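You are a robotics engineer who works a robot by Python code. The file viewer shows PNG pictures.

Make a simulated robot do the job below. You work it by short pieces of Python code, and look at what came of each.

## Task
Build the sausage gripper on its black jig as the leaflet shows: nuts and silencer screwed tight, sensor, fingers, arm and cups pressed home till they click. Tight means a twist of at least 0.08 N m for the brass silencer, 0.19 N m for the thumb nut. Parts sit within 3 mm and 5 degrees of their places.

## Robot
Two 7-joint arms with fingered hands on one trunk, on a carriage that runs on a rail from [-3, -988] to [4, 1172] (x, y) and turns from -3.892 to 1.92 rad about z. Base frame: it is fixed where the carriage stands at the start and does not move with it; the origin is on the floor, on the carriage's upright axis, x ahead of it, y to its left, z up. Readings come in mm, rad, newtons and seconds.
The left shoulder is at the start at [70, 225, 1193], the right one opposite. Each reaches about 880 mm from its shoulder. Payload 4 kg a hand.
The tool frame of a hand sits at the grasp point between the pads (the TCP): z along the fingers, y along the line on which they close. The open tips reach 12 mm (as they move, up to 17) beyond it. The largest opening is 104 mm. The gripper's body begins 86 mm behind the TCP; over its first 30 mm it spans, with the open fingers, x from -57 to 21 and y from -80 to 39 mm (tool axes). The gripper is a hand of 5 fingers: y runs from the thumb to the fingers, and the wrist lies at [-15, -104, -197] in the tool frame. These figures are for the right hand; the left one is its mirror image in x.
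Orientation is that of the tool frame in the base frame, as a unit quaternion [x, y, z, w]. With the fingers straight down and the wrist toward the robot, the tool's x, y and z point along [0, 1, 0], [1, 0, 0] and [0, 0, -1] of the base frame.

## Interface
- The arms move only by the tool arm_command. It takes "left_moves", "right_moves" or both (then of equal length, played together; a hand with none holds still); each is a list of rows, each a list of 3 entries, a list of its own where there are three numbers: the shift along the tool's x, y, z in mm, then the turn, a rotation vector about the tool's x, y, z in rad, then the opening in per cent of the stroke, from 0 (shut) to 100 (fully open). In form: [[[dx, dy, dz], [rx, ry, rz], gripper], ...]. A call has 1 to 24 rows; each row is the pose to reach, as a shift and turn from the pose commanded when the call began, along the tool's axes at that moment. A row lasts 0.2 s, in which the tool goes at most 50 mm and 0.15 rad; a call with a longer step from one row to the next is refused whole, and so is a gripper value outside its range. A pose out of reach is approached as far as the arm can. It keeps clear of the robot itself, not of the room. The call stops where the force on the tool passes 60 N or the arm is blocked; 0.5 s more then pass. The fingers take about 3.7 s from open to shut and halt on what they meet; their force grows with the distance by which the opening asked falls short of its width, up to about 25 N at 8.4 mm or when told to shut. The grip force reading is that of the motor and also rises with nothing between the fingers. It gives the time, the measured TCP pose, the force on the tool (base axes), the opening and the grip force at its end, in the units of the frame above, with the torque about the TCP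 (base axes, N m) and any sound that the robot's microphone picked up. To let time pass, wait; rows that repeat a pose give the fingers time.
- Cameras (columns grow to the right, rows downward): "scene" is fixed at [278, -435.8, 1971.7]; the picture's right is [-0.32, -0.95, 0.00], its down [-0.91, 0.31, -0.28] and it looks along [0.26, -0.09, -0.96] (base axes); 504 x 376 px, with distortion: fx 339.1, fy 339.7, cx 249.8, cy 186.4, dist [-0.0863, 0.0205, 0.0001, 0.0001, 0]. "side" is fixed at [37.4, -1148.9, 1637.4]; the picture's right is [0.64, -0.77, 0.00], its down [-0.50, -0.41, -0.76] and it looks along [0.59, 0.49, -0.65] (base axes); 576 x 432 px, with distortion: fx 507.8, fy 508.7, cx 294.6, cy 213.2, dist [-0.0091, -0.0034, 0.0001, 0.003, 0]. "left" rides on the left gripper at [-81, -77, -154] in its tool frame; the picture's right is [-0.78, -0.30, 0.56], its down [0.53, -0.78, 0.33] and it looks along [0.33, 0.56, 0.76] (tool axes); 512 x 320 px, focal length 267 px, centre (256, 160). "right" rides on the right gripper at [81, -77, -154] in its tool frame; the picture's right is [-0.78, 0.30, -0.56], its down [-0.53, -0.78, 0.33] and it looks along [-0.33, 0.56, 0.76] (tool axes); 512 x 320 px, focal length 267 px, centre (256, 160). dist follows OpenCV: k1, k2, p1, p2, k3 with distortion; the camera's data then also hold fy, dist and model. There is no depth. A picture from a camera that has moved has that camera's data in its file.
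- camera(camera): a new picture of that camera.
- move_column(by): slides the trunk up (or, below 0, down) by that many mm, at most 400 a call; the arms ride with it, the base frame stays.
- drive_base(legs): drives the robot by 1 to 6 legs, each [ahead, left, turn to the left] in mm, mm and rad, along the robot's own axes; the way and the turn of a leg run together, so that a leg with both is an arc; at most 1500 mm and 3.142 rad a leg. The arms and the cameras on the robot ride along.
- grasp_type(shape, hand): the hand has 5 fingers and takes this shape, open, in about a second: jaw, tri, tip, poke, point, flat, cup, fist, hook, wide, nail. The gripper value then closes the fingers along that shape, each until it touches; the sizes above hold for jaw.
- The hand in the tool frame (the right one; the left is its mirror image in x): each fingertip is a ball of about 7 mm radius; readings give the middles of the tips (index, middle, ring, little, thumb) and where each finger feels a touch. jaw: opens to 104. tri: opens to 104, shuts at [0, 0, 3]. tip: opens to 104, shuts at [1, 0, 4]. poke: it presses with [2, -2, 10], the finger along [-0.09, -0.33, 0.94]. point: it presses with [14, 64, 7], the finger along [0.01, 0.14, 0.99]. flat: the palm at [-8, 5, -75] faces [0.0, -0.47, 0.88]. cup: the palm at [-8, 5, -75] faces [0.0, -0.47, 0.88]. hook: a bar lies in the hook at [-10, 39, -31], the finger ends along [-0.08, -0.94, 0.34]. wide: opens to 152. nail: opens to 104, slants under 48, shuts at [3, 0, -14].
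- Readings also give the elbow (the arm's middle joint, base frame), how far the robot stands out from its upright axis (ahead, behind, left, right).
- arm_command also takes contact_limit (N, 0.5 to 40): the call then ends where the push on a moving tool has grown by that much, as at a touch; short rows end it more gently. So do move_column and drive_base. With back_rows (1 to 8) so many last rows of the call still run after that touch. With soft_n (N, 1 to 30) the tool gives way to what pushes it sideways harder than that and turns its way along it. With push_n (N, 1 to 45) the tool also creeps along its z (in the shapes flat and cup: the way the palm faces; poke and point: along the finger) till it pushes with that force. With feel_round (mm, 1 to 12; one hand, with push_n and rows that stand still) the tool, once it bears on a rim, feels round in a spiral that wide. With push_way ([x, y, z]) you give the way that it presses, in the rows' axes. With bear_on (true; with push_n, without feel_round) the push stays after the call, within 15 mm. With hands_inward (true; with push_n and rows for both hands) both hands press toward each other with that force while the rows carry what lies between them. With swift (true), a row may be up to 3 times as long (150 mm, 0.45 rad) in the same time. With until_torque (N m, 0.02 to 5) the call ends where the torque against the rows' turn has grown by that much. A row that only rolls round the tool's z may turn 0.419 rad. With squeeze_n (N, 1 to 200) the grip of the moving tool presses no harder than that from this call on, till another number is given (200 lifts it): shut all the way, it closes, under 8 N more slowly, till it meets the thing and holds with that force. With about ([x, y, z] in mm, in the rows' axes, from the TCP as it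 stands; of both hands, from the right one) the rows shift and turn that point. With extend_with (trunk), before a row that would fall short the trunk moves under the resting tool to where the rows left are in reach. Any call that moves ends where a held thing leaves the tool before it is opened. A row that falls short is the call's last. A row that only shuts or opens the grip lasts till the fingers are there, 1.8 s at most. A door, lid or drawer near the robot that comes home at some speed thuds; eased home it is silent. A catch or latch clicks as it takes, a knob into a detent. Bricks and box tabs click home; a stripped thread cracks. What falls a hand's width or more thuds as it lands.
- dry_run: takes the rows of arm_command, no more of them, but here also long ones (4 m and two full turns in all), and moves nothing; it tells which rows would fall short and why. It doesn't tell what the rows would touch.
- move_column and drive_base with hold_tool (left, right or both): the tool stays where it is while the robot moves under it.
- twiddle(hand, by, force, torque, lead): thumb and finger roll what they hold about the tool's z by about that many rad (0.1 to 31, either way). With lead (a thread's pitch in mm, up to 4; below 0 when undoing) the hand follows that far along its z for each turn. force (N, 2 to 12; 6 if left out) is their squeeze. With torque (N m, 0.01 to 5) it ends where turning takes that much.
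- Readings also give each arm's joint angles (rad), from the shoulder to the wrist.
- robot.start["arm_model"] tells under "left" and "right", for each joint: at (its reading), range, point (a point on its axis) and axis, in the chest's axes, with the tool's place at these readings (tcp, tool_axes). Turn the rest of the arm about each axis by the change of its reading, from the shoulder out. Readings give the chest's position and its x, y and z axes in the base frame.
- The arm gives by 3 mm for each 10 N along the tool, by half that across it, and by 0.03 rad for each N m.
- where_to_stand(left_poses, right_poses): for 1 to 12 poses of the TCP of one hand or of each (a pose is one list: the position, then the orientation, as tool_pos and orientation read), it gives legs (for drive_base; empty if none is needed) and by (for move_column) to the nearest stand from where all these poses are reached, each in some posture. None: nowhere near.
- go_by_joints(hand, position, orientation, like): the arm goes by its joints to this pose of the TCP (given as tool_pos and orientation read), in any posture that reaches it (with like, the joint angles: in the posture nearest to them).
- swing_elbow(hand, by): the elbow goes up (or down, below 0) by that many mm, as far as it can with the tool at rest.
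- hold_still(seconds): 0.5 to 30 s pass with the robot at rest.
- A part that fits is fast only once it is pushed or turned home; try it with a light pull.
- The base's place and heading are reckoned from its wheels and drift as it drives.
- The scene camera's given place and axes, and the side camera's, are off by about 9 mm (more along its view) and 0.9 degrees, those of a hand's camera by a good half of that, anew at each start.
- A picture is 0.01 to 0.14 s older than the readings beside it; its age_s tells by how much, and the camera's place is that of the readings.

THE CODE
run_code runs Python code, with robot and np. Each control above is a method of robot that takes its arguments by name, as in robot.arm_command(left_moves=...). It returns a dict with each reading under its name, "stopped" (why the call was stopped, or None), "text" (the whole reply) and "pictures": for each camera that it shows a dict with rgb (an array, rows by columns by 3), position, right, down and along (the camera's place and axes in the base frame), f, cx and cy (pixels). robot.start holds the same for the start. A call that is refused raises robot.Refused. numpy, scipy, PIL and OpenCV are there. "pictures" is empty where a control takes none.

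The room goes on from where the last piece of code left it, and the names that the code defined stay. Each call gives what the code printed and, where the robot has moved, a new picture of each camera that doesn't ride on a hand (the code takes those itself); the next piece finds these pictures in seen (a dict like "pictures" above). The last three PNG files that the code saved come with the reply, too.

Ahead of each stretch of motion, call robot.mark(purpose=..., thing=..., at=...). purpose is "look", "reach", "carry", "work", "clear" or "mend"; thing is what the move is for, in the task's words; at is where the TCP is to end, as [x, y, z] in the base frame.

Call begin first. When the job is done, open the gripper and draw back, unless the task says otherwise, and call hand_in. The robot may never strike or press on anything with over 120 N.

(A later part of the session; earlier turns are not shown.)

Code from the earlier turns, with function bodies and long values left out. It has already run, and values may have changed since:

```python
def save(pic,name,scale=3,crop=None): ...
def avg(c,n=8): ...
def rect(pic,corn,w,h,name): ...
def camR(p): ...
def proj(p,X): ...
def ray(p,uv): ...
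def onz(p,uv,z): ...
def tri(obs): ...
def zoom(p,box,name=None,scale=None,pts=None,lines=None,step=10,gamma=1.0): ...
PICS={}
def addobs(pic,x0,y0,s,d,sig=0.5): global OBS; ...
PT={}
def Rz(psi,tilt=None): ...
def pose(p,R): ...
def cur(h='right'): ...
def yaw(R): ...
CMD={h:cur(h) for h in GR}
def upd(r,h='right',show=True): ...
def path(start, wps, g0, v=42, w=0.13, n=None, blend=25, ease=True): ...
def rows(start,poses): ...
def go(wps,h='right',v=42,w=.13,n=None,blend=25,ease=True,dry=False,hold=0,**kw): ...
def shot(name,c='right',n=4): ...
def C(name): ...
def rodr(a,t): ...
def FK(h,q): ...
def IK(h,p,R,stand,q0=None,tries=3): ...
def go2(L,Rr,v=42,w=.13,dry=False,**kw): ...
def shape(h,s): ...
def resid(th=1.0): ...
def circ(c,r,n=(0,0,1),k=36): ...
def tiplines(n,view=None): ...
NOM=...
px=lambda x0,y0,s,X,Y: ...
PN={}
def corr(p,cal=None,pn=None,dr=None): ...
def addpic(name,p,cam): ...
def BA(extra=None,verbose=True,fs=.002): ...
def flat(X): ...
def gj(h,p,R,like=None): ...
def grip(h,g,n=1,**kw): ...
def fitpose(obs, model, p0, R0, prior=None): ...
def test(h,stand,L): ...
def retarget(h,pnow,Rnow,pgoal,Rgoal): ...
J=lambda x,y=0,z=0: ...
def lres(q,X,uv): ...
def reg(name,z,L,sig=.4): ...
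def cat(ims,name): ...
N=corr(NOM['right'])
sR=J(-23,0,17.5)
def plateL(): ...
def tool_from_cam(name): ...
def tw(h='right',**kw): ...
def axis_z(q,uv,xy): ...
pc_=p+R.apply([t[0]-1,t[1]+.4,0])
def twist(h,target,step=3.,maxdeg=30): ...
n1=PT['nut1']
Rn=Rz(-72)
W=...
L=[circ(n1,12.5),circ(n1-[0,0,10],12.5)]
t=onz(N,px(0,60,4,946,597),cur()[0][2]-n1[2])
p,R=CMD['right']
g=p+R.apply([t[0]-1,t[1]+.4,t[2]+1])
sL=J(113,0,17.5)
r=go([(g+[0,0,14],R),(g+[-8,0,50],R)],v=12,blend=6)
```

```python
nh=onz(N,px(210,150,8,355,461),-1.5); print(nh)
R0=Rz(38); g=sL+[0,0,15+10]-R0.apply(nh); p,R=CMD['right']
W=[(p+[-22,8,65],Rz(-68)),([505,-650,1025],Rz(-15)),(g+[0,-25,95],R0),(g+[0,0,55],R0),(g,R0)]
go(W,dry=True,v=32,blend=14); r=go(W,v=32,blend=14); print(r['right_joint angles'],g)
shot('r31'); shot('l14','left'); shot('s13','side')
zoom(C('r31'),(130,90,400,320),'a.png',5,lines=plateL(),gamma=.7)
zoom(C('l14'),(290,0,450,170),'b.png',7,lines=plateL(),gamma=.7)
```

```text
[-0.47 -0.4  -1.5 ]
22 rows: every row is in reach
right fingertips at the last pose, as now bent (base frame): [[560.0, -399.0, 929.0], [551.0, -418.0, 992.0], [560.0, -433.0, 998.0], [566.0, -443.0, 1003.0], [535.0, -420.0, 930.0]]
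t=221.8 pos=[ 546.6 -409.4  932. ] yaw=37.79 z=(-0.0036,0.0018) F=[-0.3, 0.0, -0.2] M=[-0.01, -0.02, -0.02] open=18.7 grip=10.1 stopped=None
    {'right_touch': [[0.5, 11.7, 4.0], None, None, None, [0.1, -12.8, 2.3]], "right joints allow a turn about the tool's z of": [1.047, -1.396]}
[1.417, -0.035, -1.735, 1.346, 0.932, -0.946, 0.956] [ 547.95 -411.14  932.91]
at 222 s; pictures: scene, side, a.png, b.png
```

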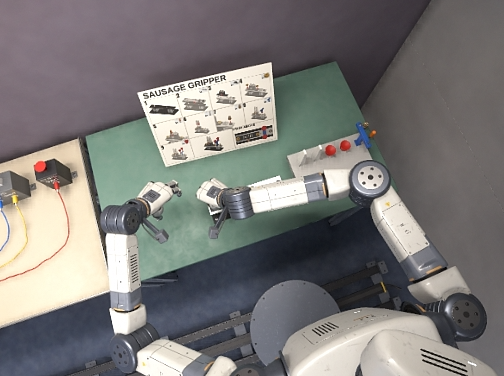

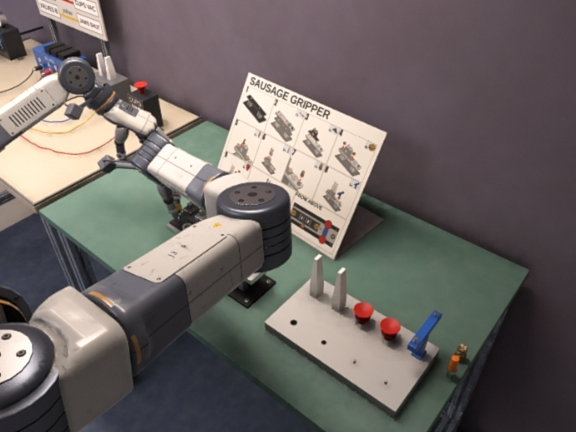

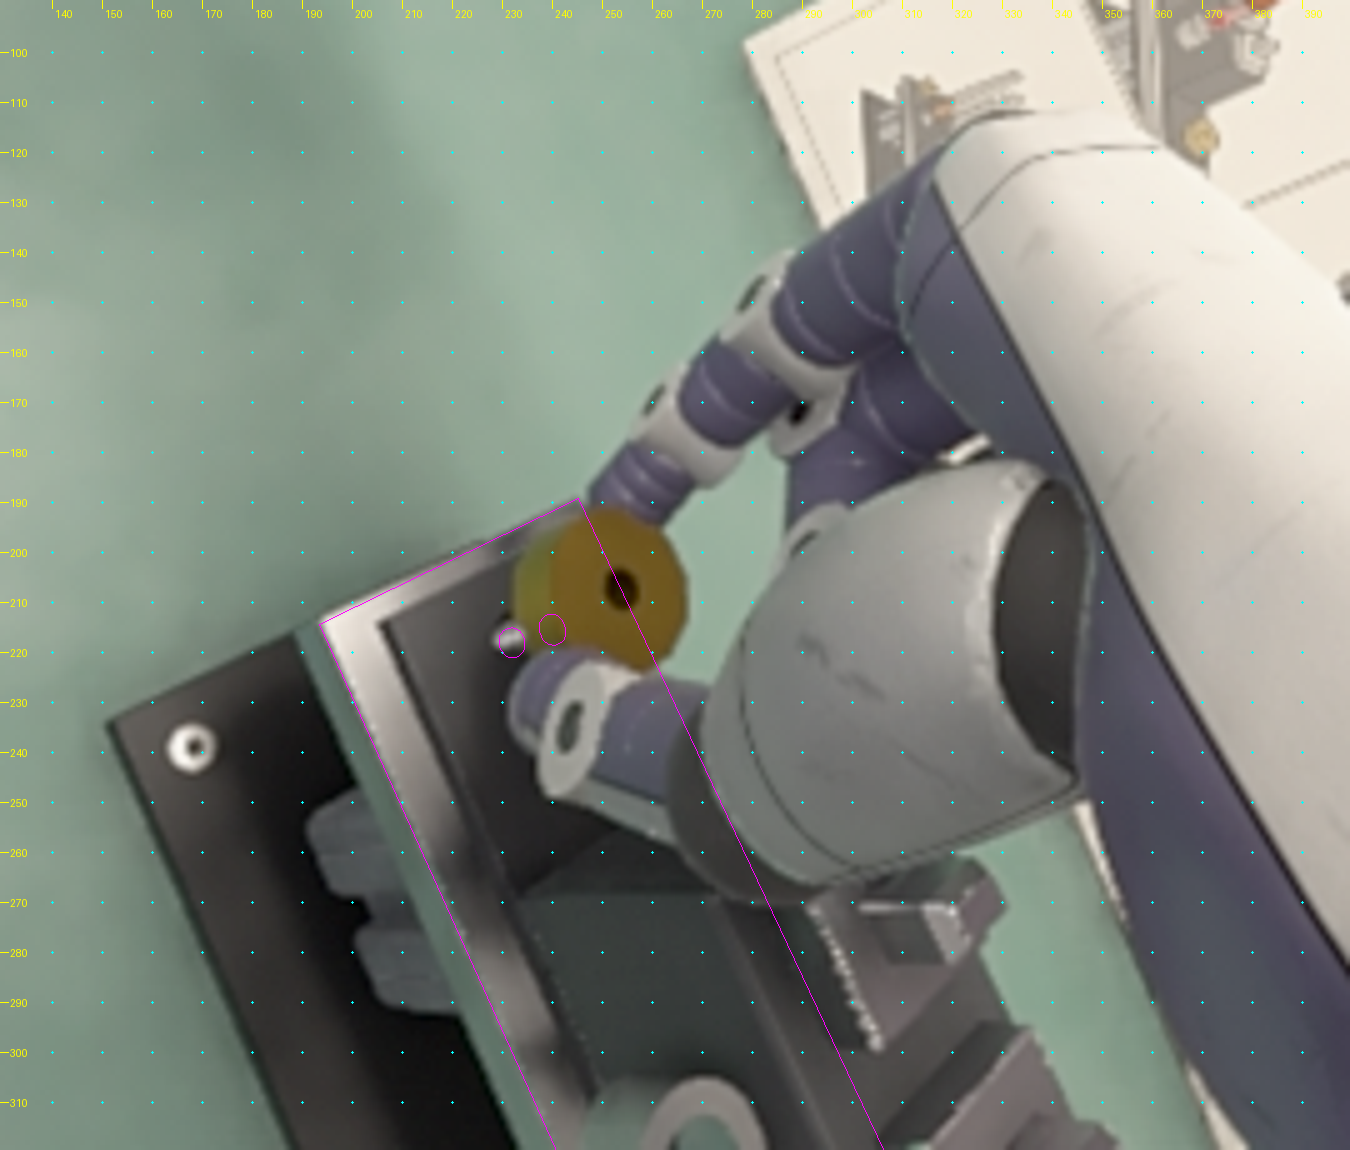

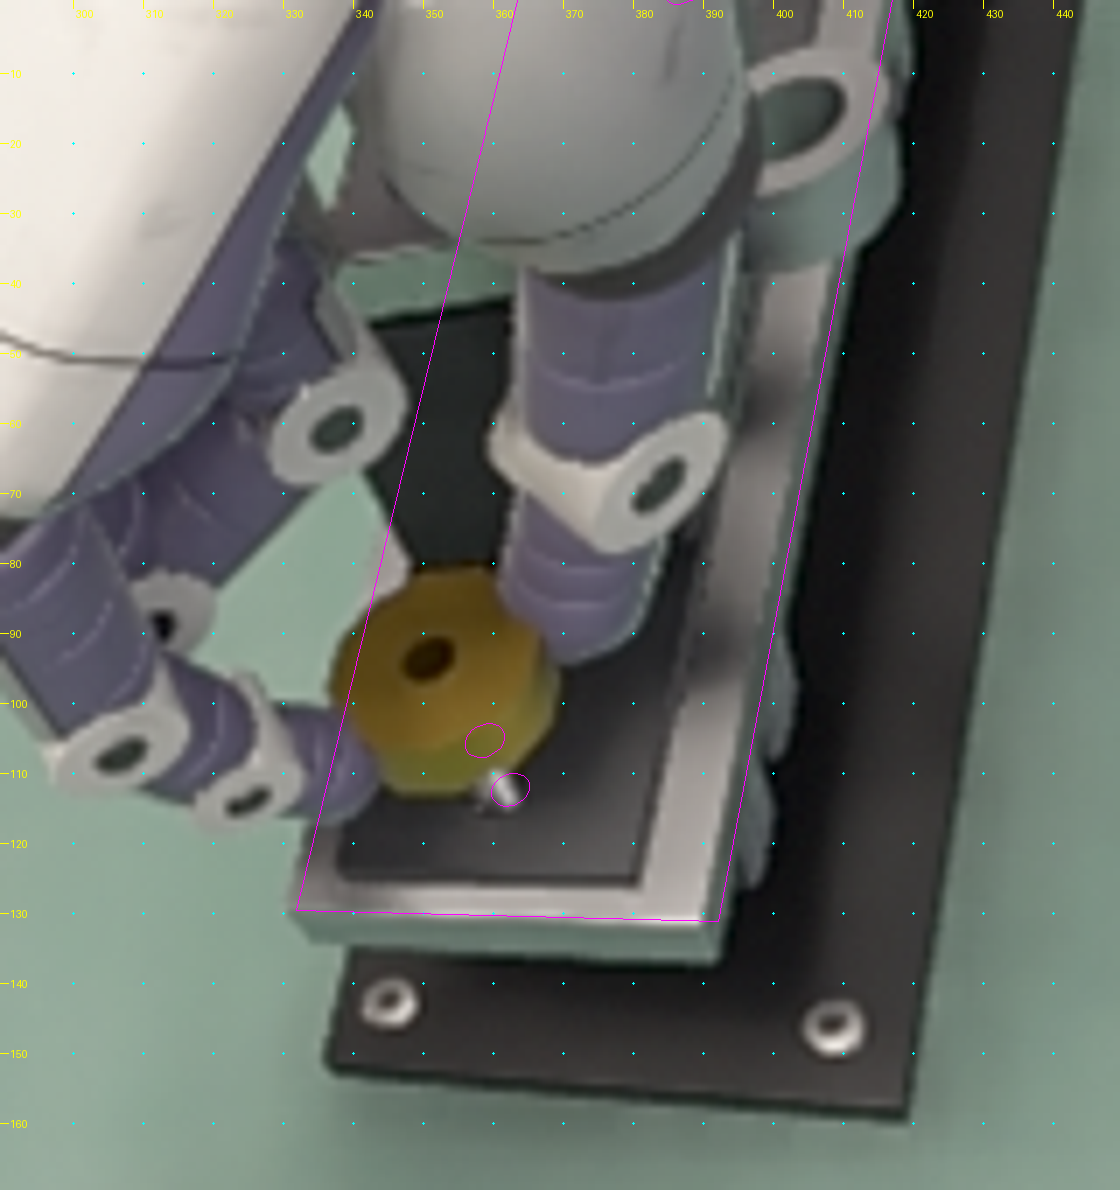

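```python
reg('l14',(290,0,7),[(J(130,28),(285,908)),(J(130,-28),(704,922)),(J(113,0,4),(499,790))])
reg('r31',(130,90,5),[(J(130,-28),(319,622)),(J(113,0,4),(509,638)),([J(100,-28),J(-30,-28)],(553,1148))])
nw,e=tri([(C('l14'),px(290,0,7,429,659)),(C('r31'),px(130,90,5,622,589))]); print(nw-sL,e)
tp_,tR=tool_from_cam('r31'); print(tp_+tR.apply(nh)-sL)
d=sL-nw; p,R=CMD['right']; q=p+[d[0],d[1],0]
r=go([(q+[0,0,-5],R)],n=2)
shot('r32'); shot('l15','left')
ax=[np.array([J(113,0,4),J(113,0,45)])]
PN['l15']=PN['l14']; PN['r32']=PN['r31']
cat([zoom(C('r32'),(185,170,285,270),None,7,lines=plateL()+ax,gamma=.7),zoom(C('l15'),(320,55,410,145),None,8,lines=plateL()+ax,gamma=.7)],'a.png')
```

```text
reg l14 [ 1.01  0.09 -0.48  0.25 -1.52  0.09] res [ 0.07  0.26  0.19 -0.15 -0.08 -0.07]
reg r31 [ 0.3   0.36 -0.19  0.42 -0.27  0.52] res [-0.33 -0.19  0.17  0.37  0.23]
[-1.26  2.27 24.09] [-0.27 -0.23 -0.31  0.01]
[-1.62  2.39 25.03]
t=222.7 pos=[ 548.3 -412.   927.5] yaw=37.79 z=(-0.0054,0.0026) F=[-0.3, 0.4, 0.2] M=[-0.02, 0.02, -0.04] open=19.9 grip=10.0 stopped=None
    {'right_touch': [[0.8, 12.5, 4.3], None, None, None, [0.6, -12.8, 2.8]], "right joints allow a turn about the tool's z of": [1.047, -1.396]}
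at 223 s; pictures: scene, side, a.png
```

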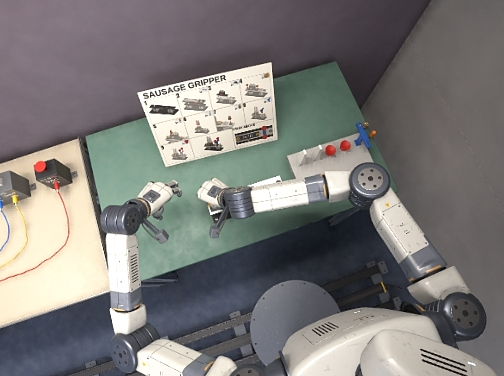

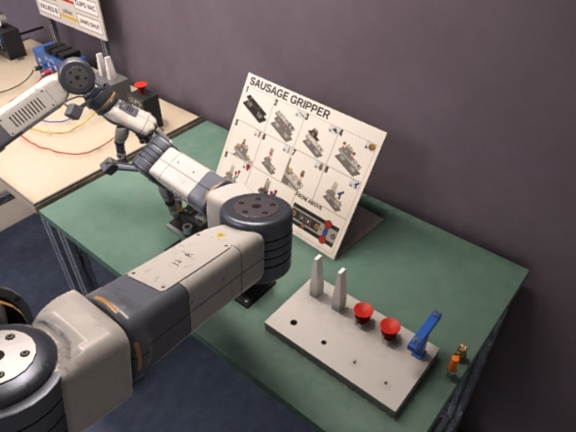

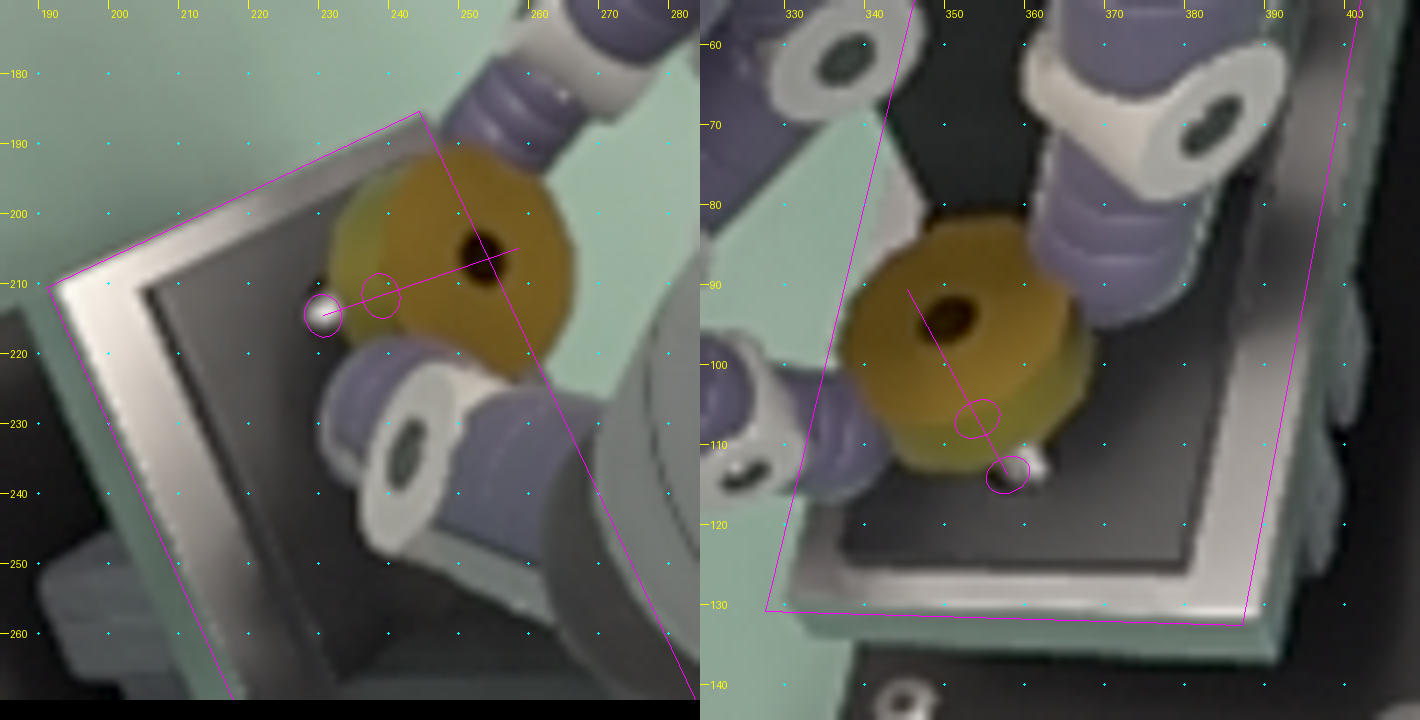

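```python
p,R=CMD['right']
r=go([(np.r_[p[:2],913],R)],v=1.5,ease=False,contact_limit=2.5)
shot('r33'); shot('l16','left')
def same(n,m):
    for k in ['position','right','down','along']: PICS[n][k]=PICS[m][k]
    PN[n]=PN.get(m,np.zeros(6))
same('l16','l14')
cat([zoom(C('r33'),(185,170,285,270),None,7,lines=plateL()+ax,gamma=.7),zoom(C('l16'),(320,55,410,145),None,8,lines=plateL()+ax+[circ(J(113,0,24.5),12.5)],gamma=.7)],'a.png')
```

```text
t=225.4 pos=[ 549.4 -412.3  917.1] yaw=37.90 z=(-0.0027,0.0036) F=[0.7, -0.2, 0.9] M=[0.03, 0.0, 0.0] open=19.9 grip=10.1 stopped=stopped in row 10 (right hand): the force on the tool changed by as much as was asked; the commanded pose now lies on the row's line, as far along as the tool got
    {'right_touch': [[1.2, 11.4, 4.3], None, None, None, [0.3, -12.5, 2.5]], "right joints allow a turn about the tool's z of": [1.047, -1.396], 'stopped in row 10 (right hand)': "the force on the tool changed by as much as was asked; the commanded pose now lies on the row's line, as far along as the tool got"}
at 225 s; pictures: scene, side, a.png
```

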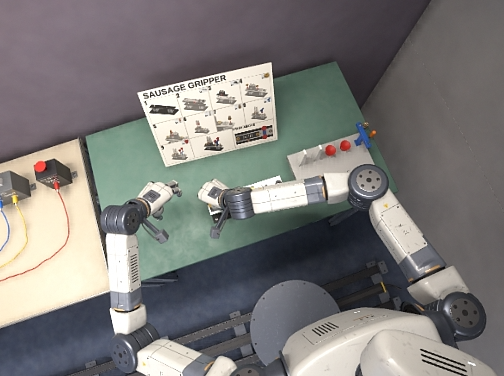

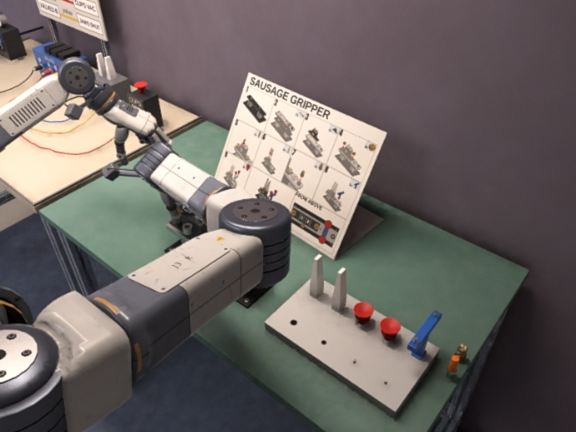

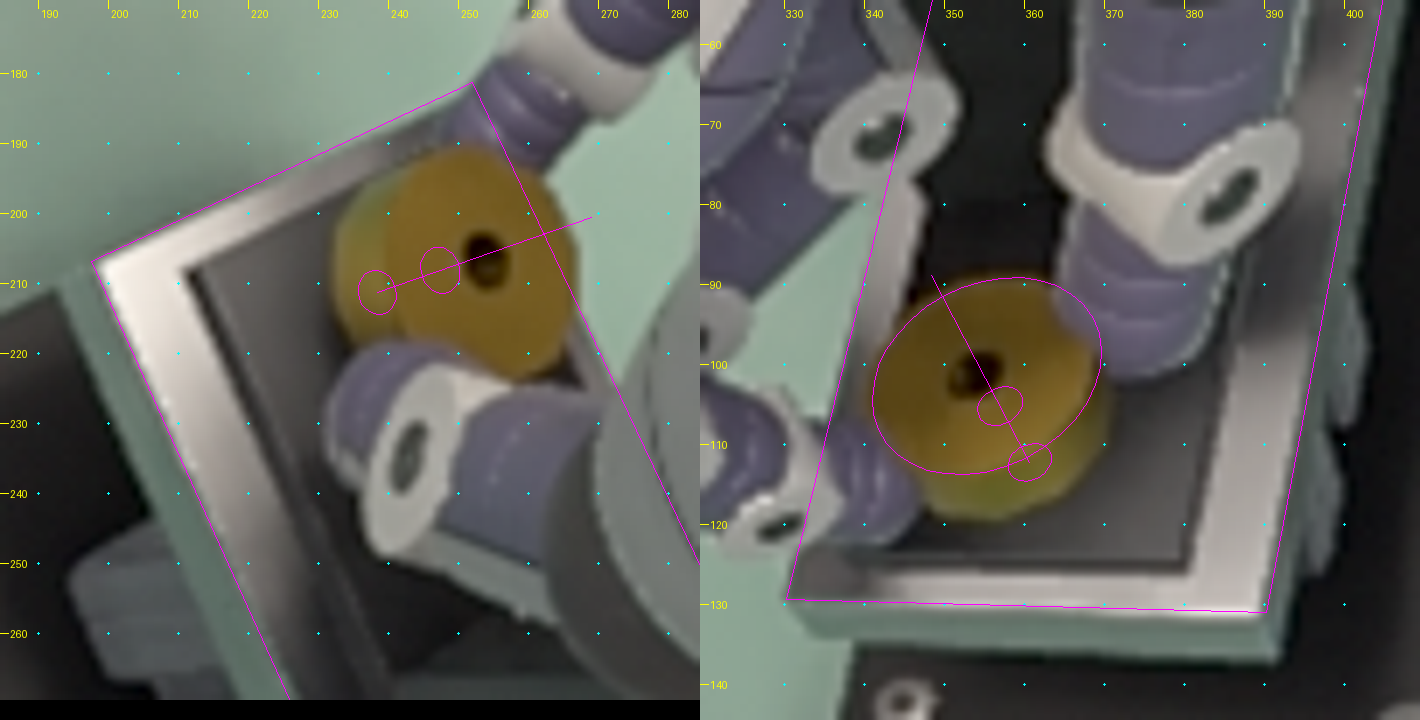

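```python
robot.mark(purpose='clear',thing='second thumb nut',at=[530,-480,1015])
grip('right',29)
shape('left','tip')
p,R=CMD['right']; se=PT['sens']
go([(p+[0,0,25],R,30),(p+[-2,0,75],R,30),([520,-540,1020],Rz(28),30)],v=30,blend=14)
RL=Rz(10); gl=np.r_[sL[:2]+[.8,0],916]
robot.mark(purpose='reach',thing='second thumb nut',at=[float(v) for v in gl])
WL=[(gl+[0,25,75],Rz(0),45),(gl+[0,0,40],RL,37),(gl+[0,0,22],RL,37)]
WR=[([510,-800,1020],Rz(12),30),([se[0]-25,se[1]+5,1000],Rz(0),30),([se[0]-10,se[1],950],Rz(0),30)]
go2(WL,WR,dry=True,v=36); r=go2(WL,WR,v=36)
shot('l17','left'); shot('r34')
zoom(C('l17'),(130,90,400,320),'a.png',5,lines=plateL()+ax+[circ(J(113,0,24.5),12.5)],gamma=.7)
zoom(C('r34'),(60,80,330,300),'b.png',5,pts=[PT[k] for k in ['sens','sil','armF','armN']],gamma=.7)
```

```text
t=226.7 pos=[ 549.4 -412.2  916.7] yaw=37.90 z=(-0.0027,0.0036) F=[-0.8, -0.5, -0.4] M=[-0.03, 0.01, 0.03] open=29.5 grip=0.0 stopped=None
    {'left_mean force': [-0.04, -0.22, -0.07], 'right_mean force': [-0.2, 0.01, 0.44], "right joints allow a turn about the tool's z of": [1.047, -1.396]}
[[0.9, 22.2, 4.5], [-8.0, -3.8, -49.0], [-24.7, -7.5, -59.6], [-36.6, -8.0, -64.8], [-0.3, -22.5, 3.3]]
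t=227.6 pos=[ 569.4 -287.4  989.7] yaw=-50.01 z=(-0.0026,0.0012) F=[1.0, 0.5, -0.1] M=[-0.01, -0.02, 0.0] open=91.8 grip=0.1 stopped=None
[[-1.2, 58.4, 2.2], [9.2, -3.9, -42.0], [24.2, -6.8, -54.7], [35.7, -8.8, -62.5], [0.2, -58.9, 0.9]]
t=230.0 pos=[ 519.4 -542.2 1017.6] yaw=28.15 z=(0.0069,-0.0041) F=[-0.1, 0.0, 0.5] M=[-0.01, 0.02, 0.01] open=30.6 grip=0.0 stopped=None
    {"right joints allow a turn about the tool's z of": [2.269, -3.491]}
every row is in reach
left fingertips at the last pose, as now bent (base frame): [[607.0, -405.0, 935.0], [544.0, -407.0, 984.0], [538.0, -391.0, 992.0], [535.0, -380.0, 999.0], [490.0, -424.0, 936.0]]
right fingertips at the last pose, as now bent (base frame): [[633.0, -1040.0, 946.0], [606.0, -1048.0, 998.0], [603.0, -1065.0, 1005.0], [602.0, -1077.0, 1012.0], [586.0, -1040.0, 947.0]]
t=234.7 pos=[ 548.3 -413.8  936.8] yaw=9.98 z=(-0.0002,0.0028) F=[-0.8, 0.3, -0.4] M=[-0.03, 0.03, 0.01] open=40.2 grip=0.0 stopped=None
    {"left joints allow a turn about the tool's z of": [4.014, -0.524], "right joints allow a turn about the tool's z of": [2.618, -1.571]}
t=234.7 pos=[  609.4 -1041.2   950.5] yaw=0.32 z=(0.0028,-0.0028) F=[-0.3, -0.1, -0.3] M=[-0.02, 0.0, 0.01] open=30.6 grip=0.1 stopped=None
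    {"left joints allow a turn about the tool's z of": [4.014, -0.524], "right joints allow a turn about the tool's z of": [2.618, -1.571]}
at 235 s; pictures: scene, side, a.png, b.png
```

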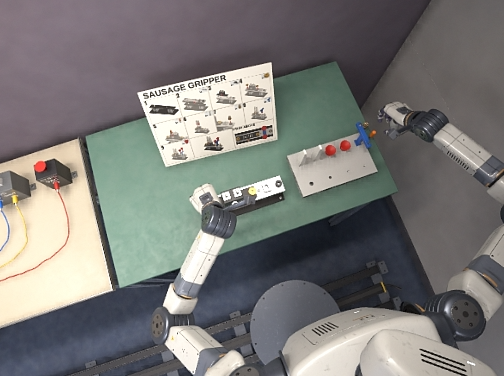

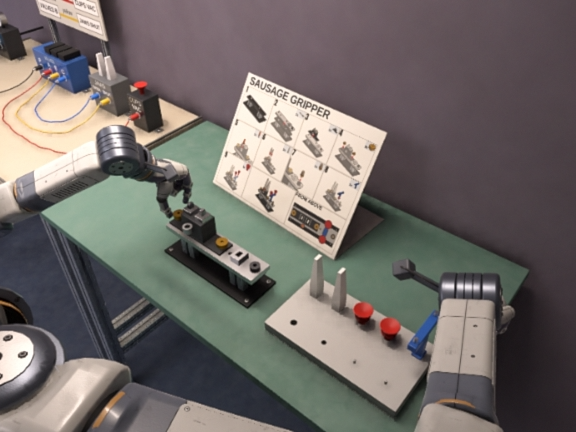

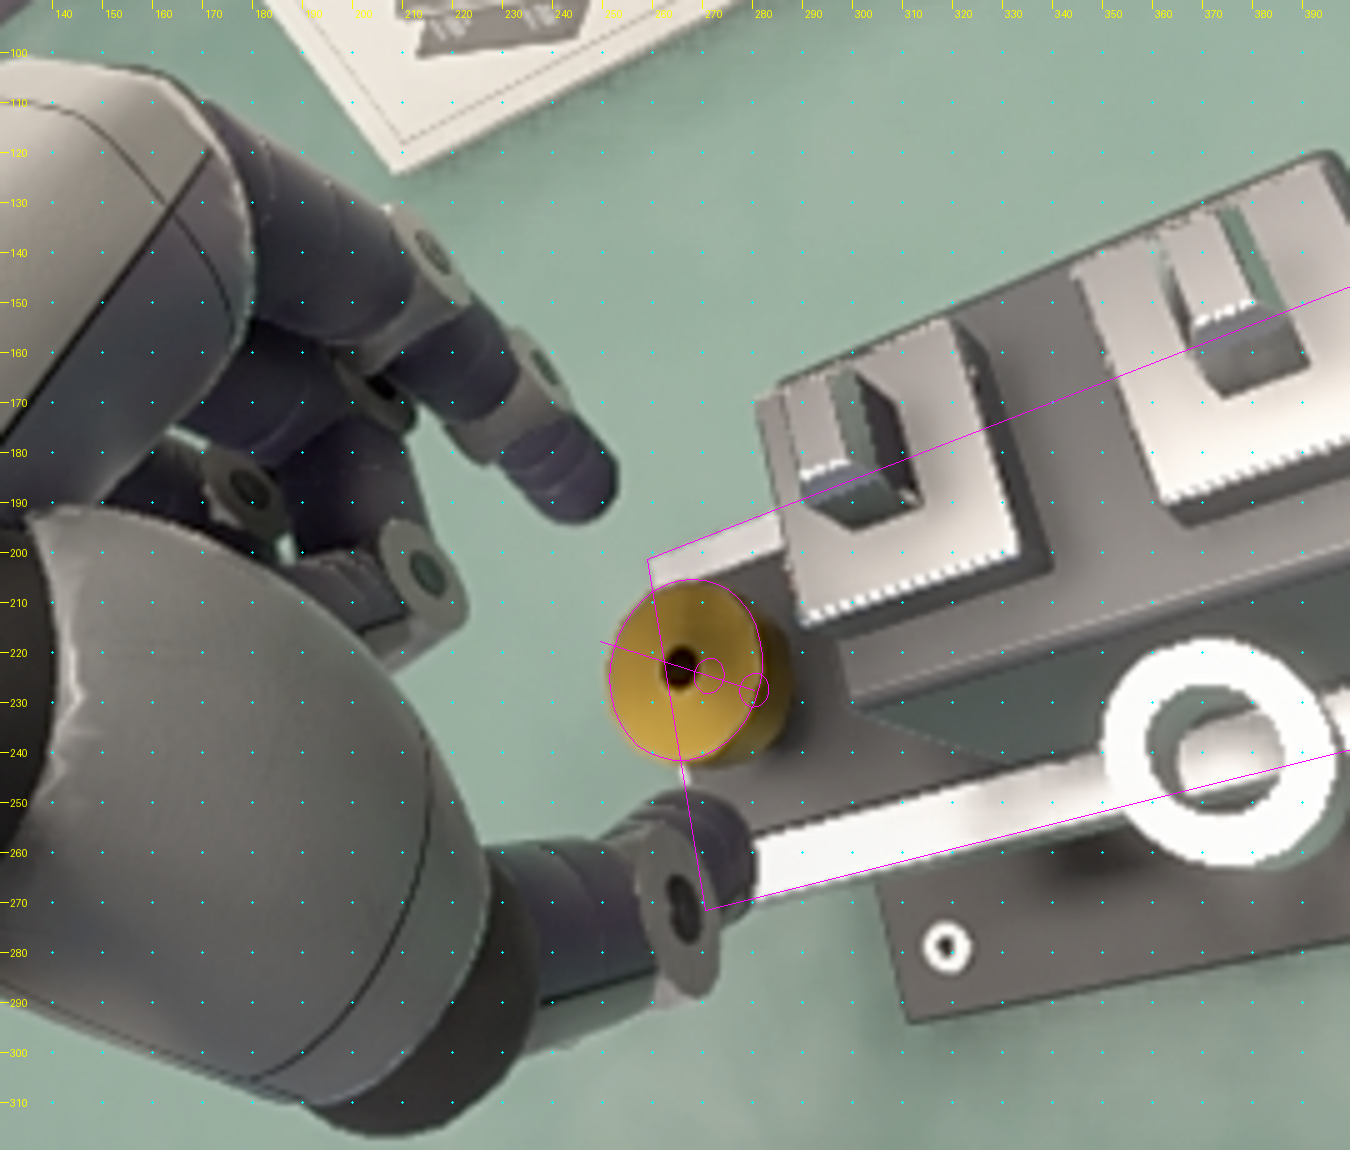

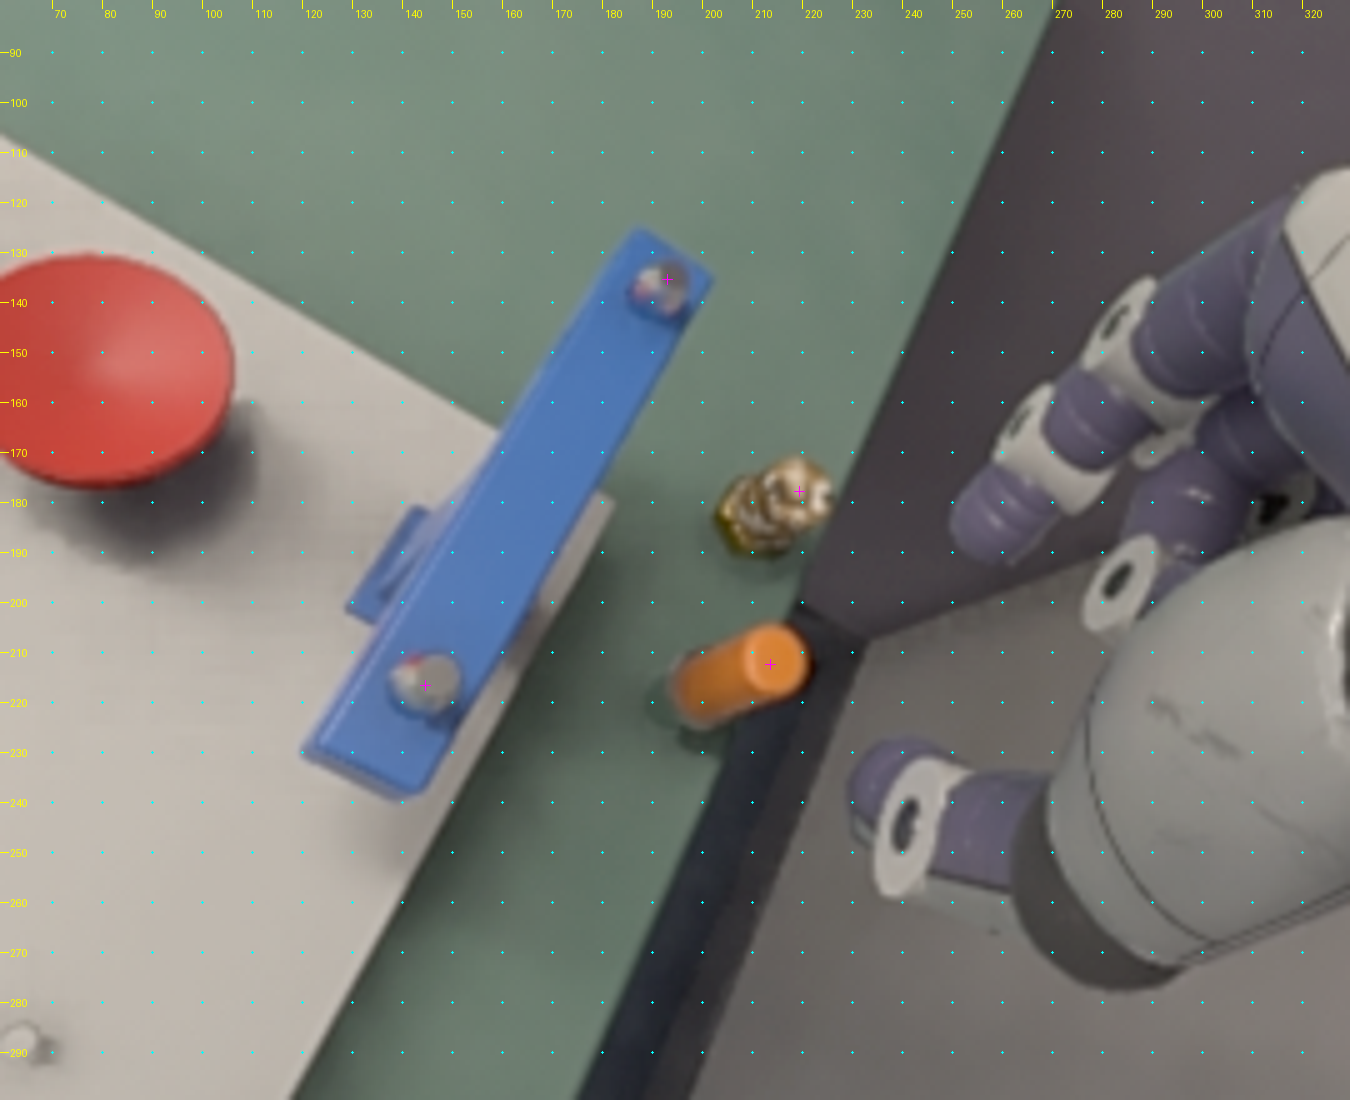

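```python
addobs('l17',130,90,5,dict(aRing=(1220,750),aT2=(818,424),aT1=(1209,268),jbLF=(908,1020),lBL=(395,175)),.5)
addobs('r34',60,80,5,dict(sens=(776,660),sil=(802,490),armF=(673,283),armN=(437,679),cup2=(96,370)),.5)
NL=corr(NOM['left']); nw=onz(C('l17'),px(130,90,5,680,667),916.8); tl,tRl=tool_from_cam('l17'); print(nw,tl,CMD['left'][0])
p,R=CMD['left']; g=p+(nw-tl); g[2]=916.3
go([(g,R,33)],'left',v=7,contact_limit=4)
shot('l18','left')
robot.mark(purpose='work',thing='second thumb nut',at=[float(g[0]),float(g[1]),911.5])
r=tw('left',by=16.,lead=1.4,torque=0.1,force=10)
shot('l19','left')
cat([zoom(C(n),(215,165,305,275),None,8,gamma=.7,lines=plateL()+ax) for n in ['l18','l19']],'a.png')
```

```text
[ 548.06 -411.42  916.8 ] [ 547.76 -413.1   936.75] [ 548.72 -411.76  938.  ]
t=236.2 pos=[ 550.3 -412.4  915.4] yaw=9.98 z=(-0.0002,0.0028) F=[0.2, -0.4, -1.0] M=[0.0, 0.0, 0.0] open=35.1 grip=0.0 stopped=None
    {"left joints allow a turn about the tool's z of": [3.84, -0.698]}
t=288.0 pos=[ 549.1 -412.6  911.6] yaw=9.98 z=(-0.0002,0.0028) F=[-0.1, 0.2, -0.8] M=[0.01, -0.03, 0.01] open=31.8 grip=0.1 stopped=None
    {'left_mean force': [1.08, -0.74, 0.0], 'right_mean force': [-0.17, -0.05, 0.03], 'fingers rolled': 15.987, 'strokes': 25}
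[[-2.0, 21.4, 4.4], [7.7, -3.5, -49.7], [23.3, -6.8, -58.8], [36.1, -7.4, -64.5], [2.1, -23.0, 1.9]]
['chest axes: [[1.0, -0.004, 0.0], [0.004, 1.0, 0.0], [0.0, 0.0, 1.0]]', 'fingers rolled: 15.987', 'strokes: 25']
at 288 s; pictures: scene, side, a.png
```

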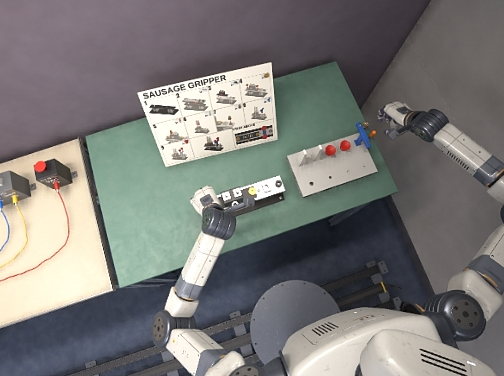

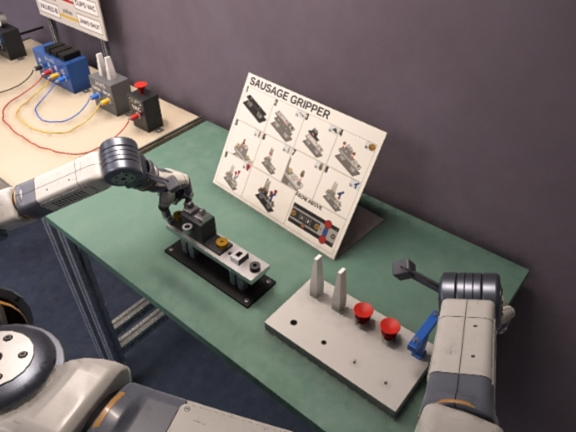

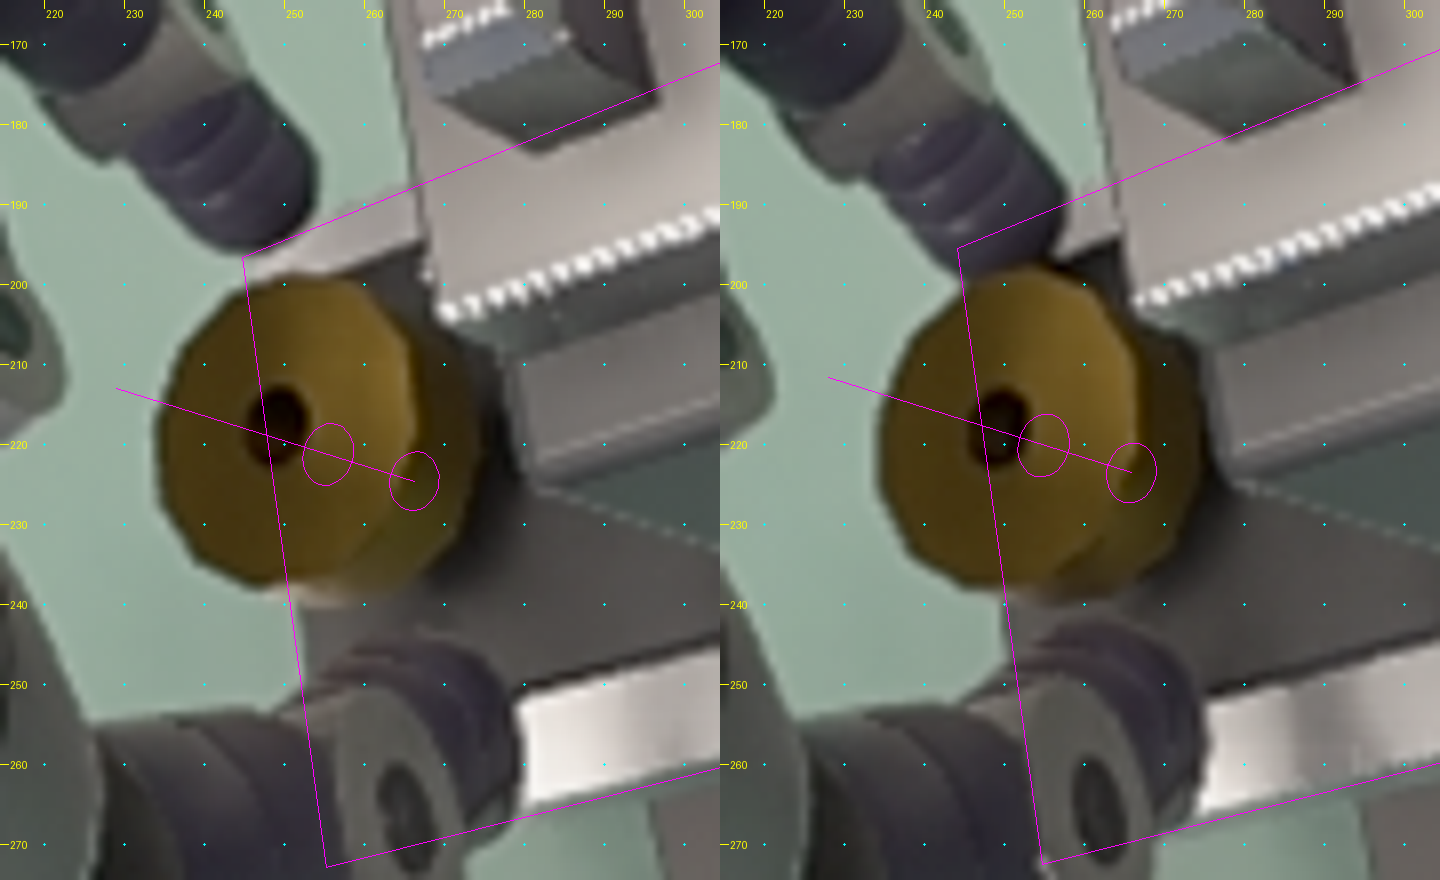

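```python
r=tw('left',by=12.,lead=0.4,torque=0.1,force=10)
shot('l20','left')
cat([zoom(C(n),(215,165,305,275),None,8,gamma=.7,lines=plateL()+ax) for n in ['l19','l20']],'a.png')
```

```text
t=309.0 pos=[ 549.2 -412.6  911.3] yaw=9.98 z=(-0.0002,0.0028) F=[-0.3, -0.5, -0.6] M=[0.03, -0.03, 0.0] open=22.9 grip=0.1 stopped=the twist at the wrist rose to the torque asked for
    {'left_mean force': [-0.2, -0.12, -0.07], 'right_mean force': [0.17, 0.09, -0.08], 'fingers rolled': 5.655, 'strokes': 9}
[[-6.7, 19.7, 4.9], [9.3, -3.0, -50.7], [25.5, -7.4, -59.1], [37.3, -7.3, -64.4], [5.6, -21.2, 4.1]]
['fingers rolled: 5.655', 'strokes: 9', 'stopped: the twist at the wrist rose to the torque asked for']
at 309 s; pictures: scene, side, a.png
```

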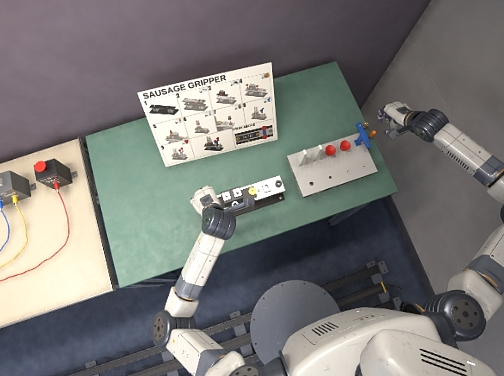

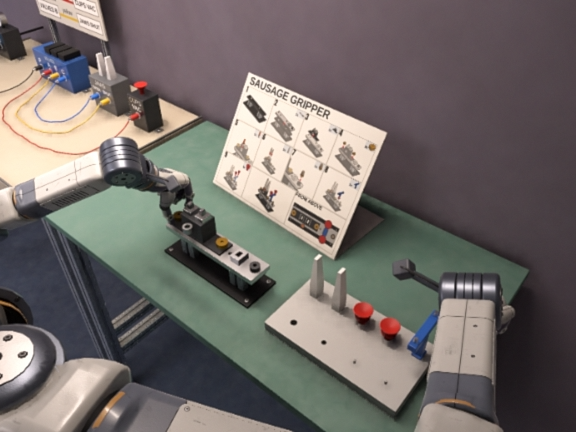

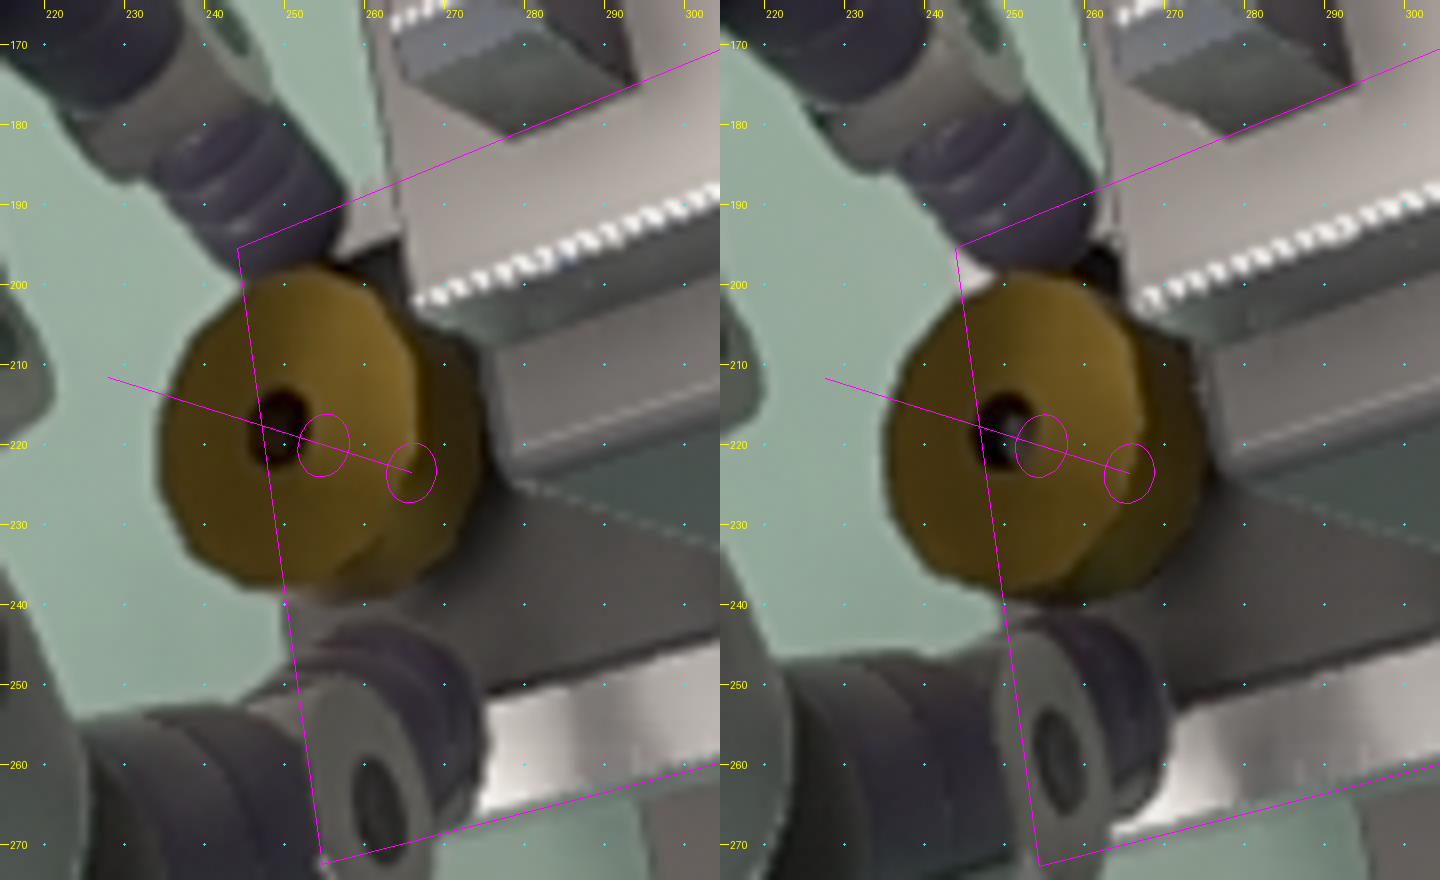

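```python
p,R=CMD['left']
r=go([(p,Rz(22),33)],'left',n=3); print(r['left_fingertips'])
r=grip('left',0,4,squeeze_n=25)
shot('l21','left')
def twist(h,target,step=6.,maxdeg=45):
    p,R=CMD[h]; y0=yaw(R); a=0; m=0
    while a<maxdeg:
        a+=step if m<target*.7 else step*.6
        r=go([(p,Rz(y0-a))],h,n=1,ease=False); m=r[h+'_moment'][2]
        if m>=target or r['stopped']: break
    return m
twist('left',.26,7)
shot('l22','left')
cat([zoom(C(n),(215,165,305,275),None,8,gamma=.7,lines=plateL()+ax) for n in ['l21','l22']],'a.png')
```

```text
t=310.0 pos=[ 549.6 -413.   911.3] yaw=22.02 z=(0.0017,0.0061) F=[0.1, -0.4, 0.4] M=[0.01, 0.0, -0.03] open=31.8 grip=0.0 stopped=None
    {"left joints allow a turn about the tool's z of": [4.189, -0.524]}
[[-0.5, 23.6, 3.9], [8.6, -4.8, -46.9], [24.9, -7.4, -54.9], [36.0, -6.8, -61.8], [0.2, -24.9, 3.2]]
t=312.0 pos=[ 549.1 -413.1  911.5] yaw=21.86 z=(-0.0011,0.0056) F=[-0.3, -0.2, -0.7] M=[-0.01, -0.02, 0.0] open=14.7 grip=24.4 stopped=None
    {'left_mean force': [0.3, 0.06, 0.04], 'left_touch': [[-0.3, 10.9, 4.2], None, None, None, [-0.5, -12.9, 3.0]], 'right_mean force': [0.09, -0.04, -0.18], "left joints allow a turn about the tool's z of": [4.189, -0.524]}
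[[-0.1, 15.3, 3.9], [8.3, -3.0, -56.8], [25.2, -5.7, -64.0], [35.6, -7.6, -69.7], [0.3, -17.2, 3.2]]
t=312.6 pos=[ 549.3 -411.5  911.6] yaw=15.27 z=(0.0036,0.0048) F=[-0.3, -1.3, -0.4] M=[0.0, 0.03, 0.05] open=14.6 grip=25.1 stopped=None
    {'left_touch': [[-1.0, 11.7, 3.5], None, None, None, [-2.1, -12.3, 3.5]], "left joints allow a turn about the tool's z of": [4.014, -0.873]}
t=313.9 pos=[ 549.2 -411.9  911.5] yaw=8.19 z=(-0.0032,0.0054) F=[0.7, 2.1, 0.0] M=[0.06, 0.0, 0.1] open=14.6 grip=25.6 stopped=None
    {'left_touch': [[-0.6, 12.0, 4.4], None, None, None, [-1.8, -11.8, 3.3]], "left joints allow a turn about the tool's z of": [3.84, -0.698]}
t=314.6 pos=[ 549.9 -412.6  910.5] yaw=1.46 z=(-0.0001,0.0057) F=[-0.4, 1.7, -1.3] M=[0.05, -0.01, 0.19] open=14.6 grip=24.5 stopped=None
    {'left_touch': [[-0.2, 11.4, 3.5], None, None, None, [-2.8, -12.0, 3.0]], "left joints allow a turn about the tool's z of": [3.84, -0.873]}
t=315.2 pos=[ 549.8 -412.7  910.3] yaw=-2.76 z=(0.0016,0.0070) F=[1.4, 0.8, -0.3] M=[0.02, -0.03, 0.2] open=14.6 grip=25.1 stopped=None
    {'left_touch': [[-1.3, 11.2, 4.3], None, None, None, [-2.3, -11.4, 2.9]], "left joints allow a turn about the tool's z of": [3.665, -0.873]}
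t=315.8 pos=[ 549.7 -412.8  910.2] yaw=-6.81 z=(0.0000,0.0000) F=[3.1, -0.2, -0.5] M=[0.03, -0.05, 0.21] open=14.6 grip=24.6 stopped=None
    {'left_touch': [[-0.9, 11.9, 4.1], None, None, None, [-0.5, -12.5, 3.0]], "left joints allow a turn about the tool's z of": [3.665, -1.047]}
t=316.4 pos=[ 549.7 -413.   910.2] yaw=-11.28 z=(0.0003,0.0028) F=[1.6, -0.5, -0.3] M=[-0.01, -0.04, 0.28] open=14.6 grip=25.1 stopped=None
    {'left_touch': [[-0.9, 12.2, 4.3], None, None, None, [-0.4, -11.5, 3.2]], "left joints allow a turn about the tool's z of": [3.491, -1.047]}
at 316 s; pictures: scene, side, a.png
```

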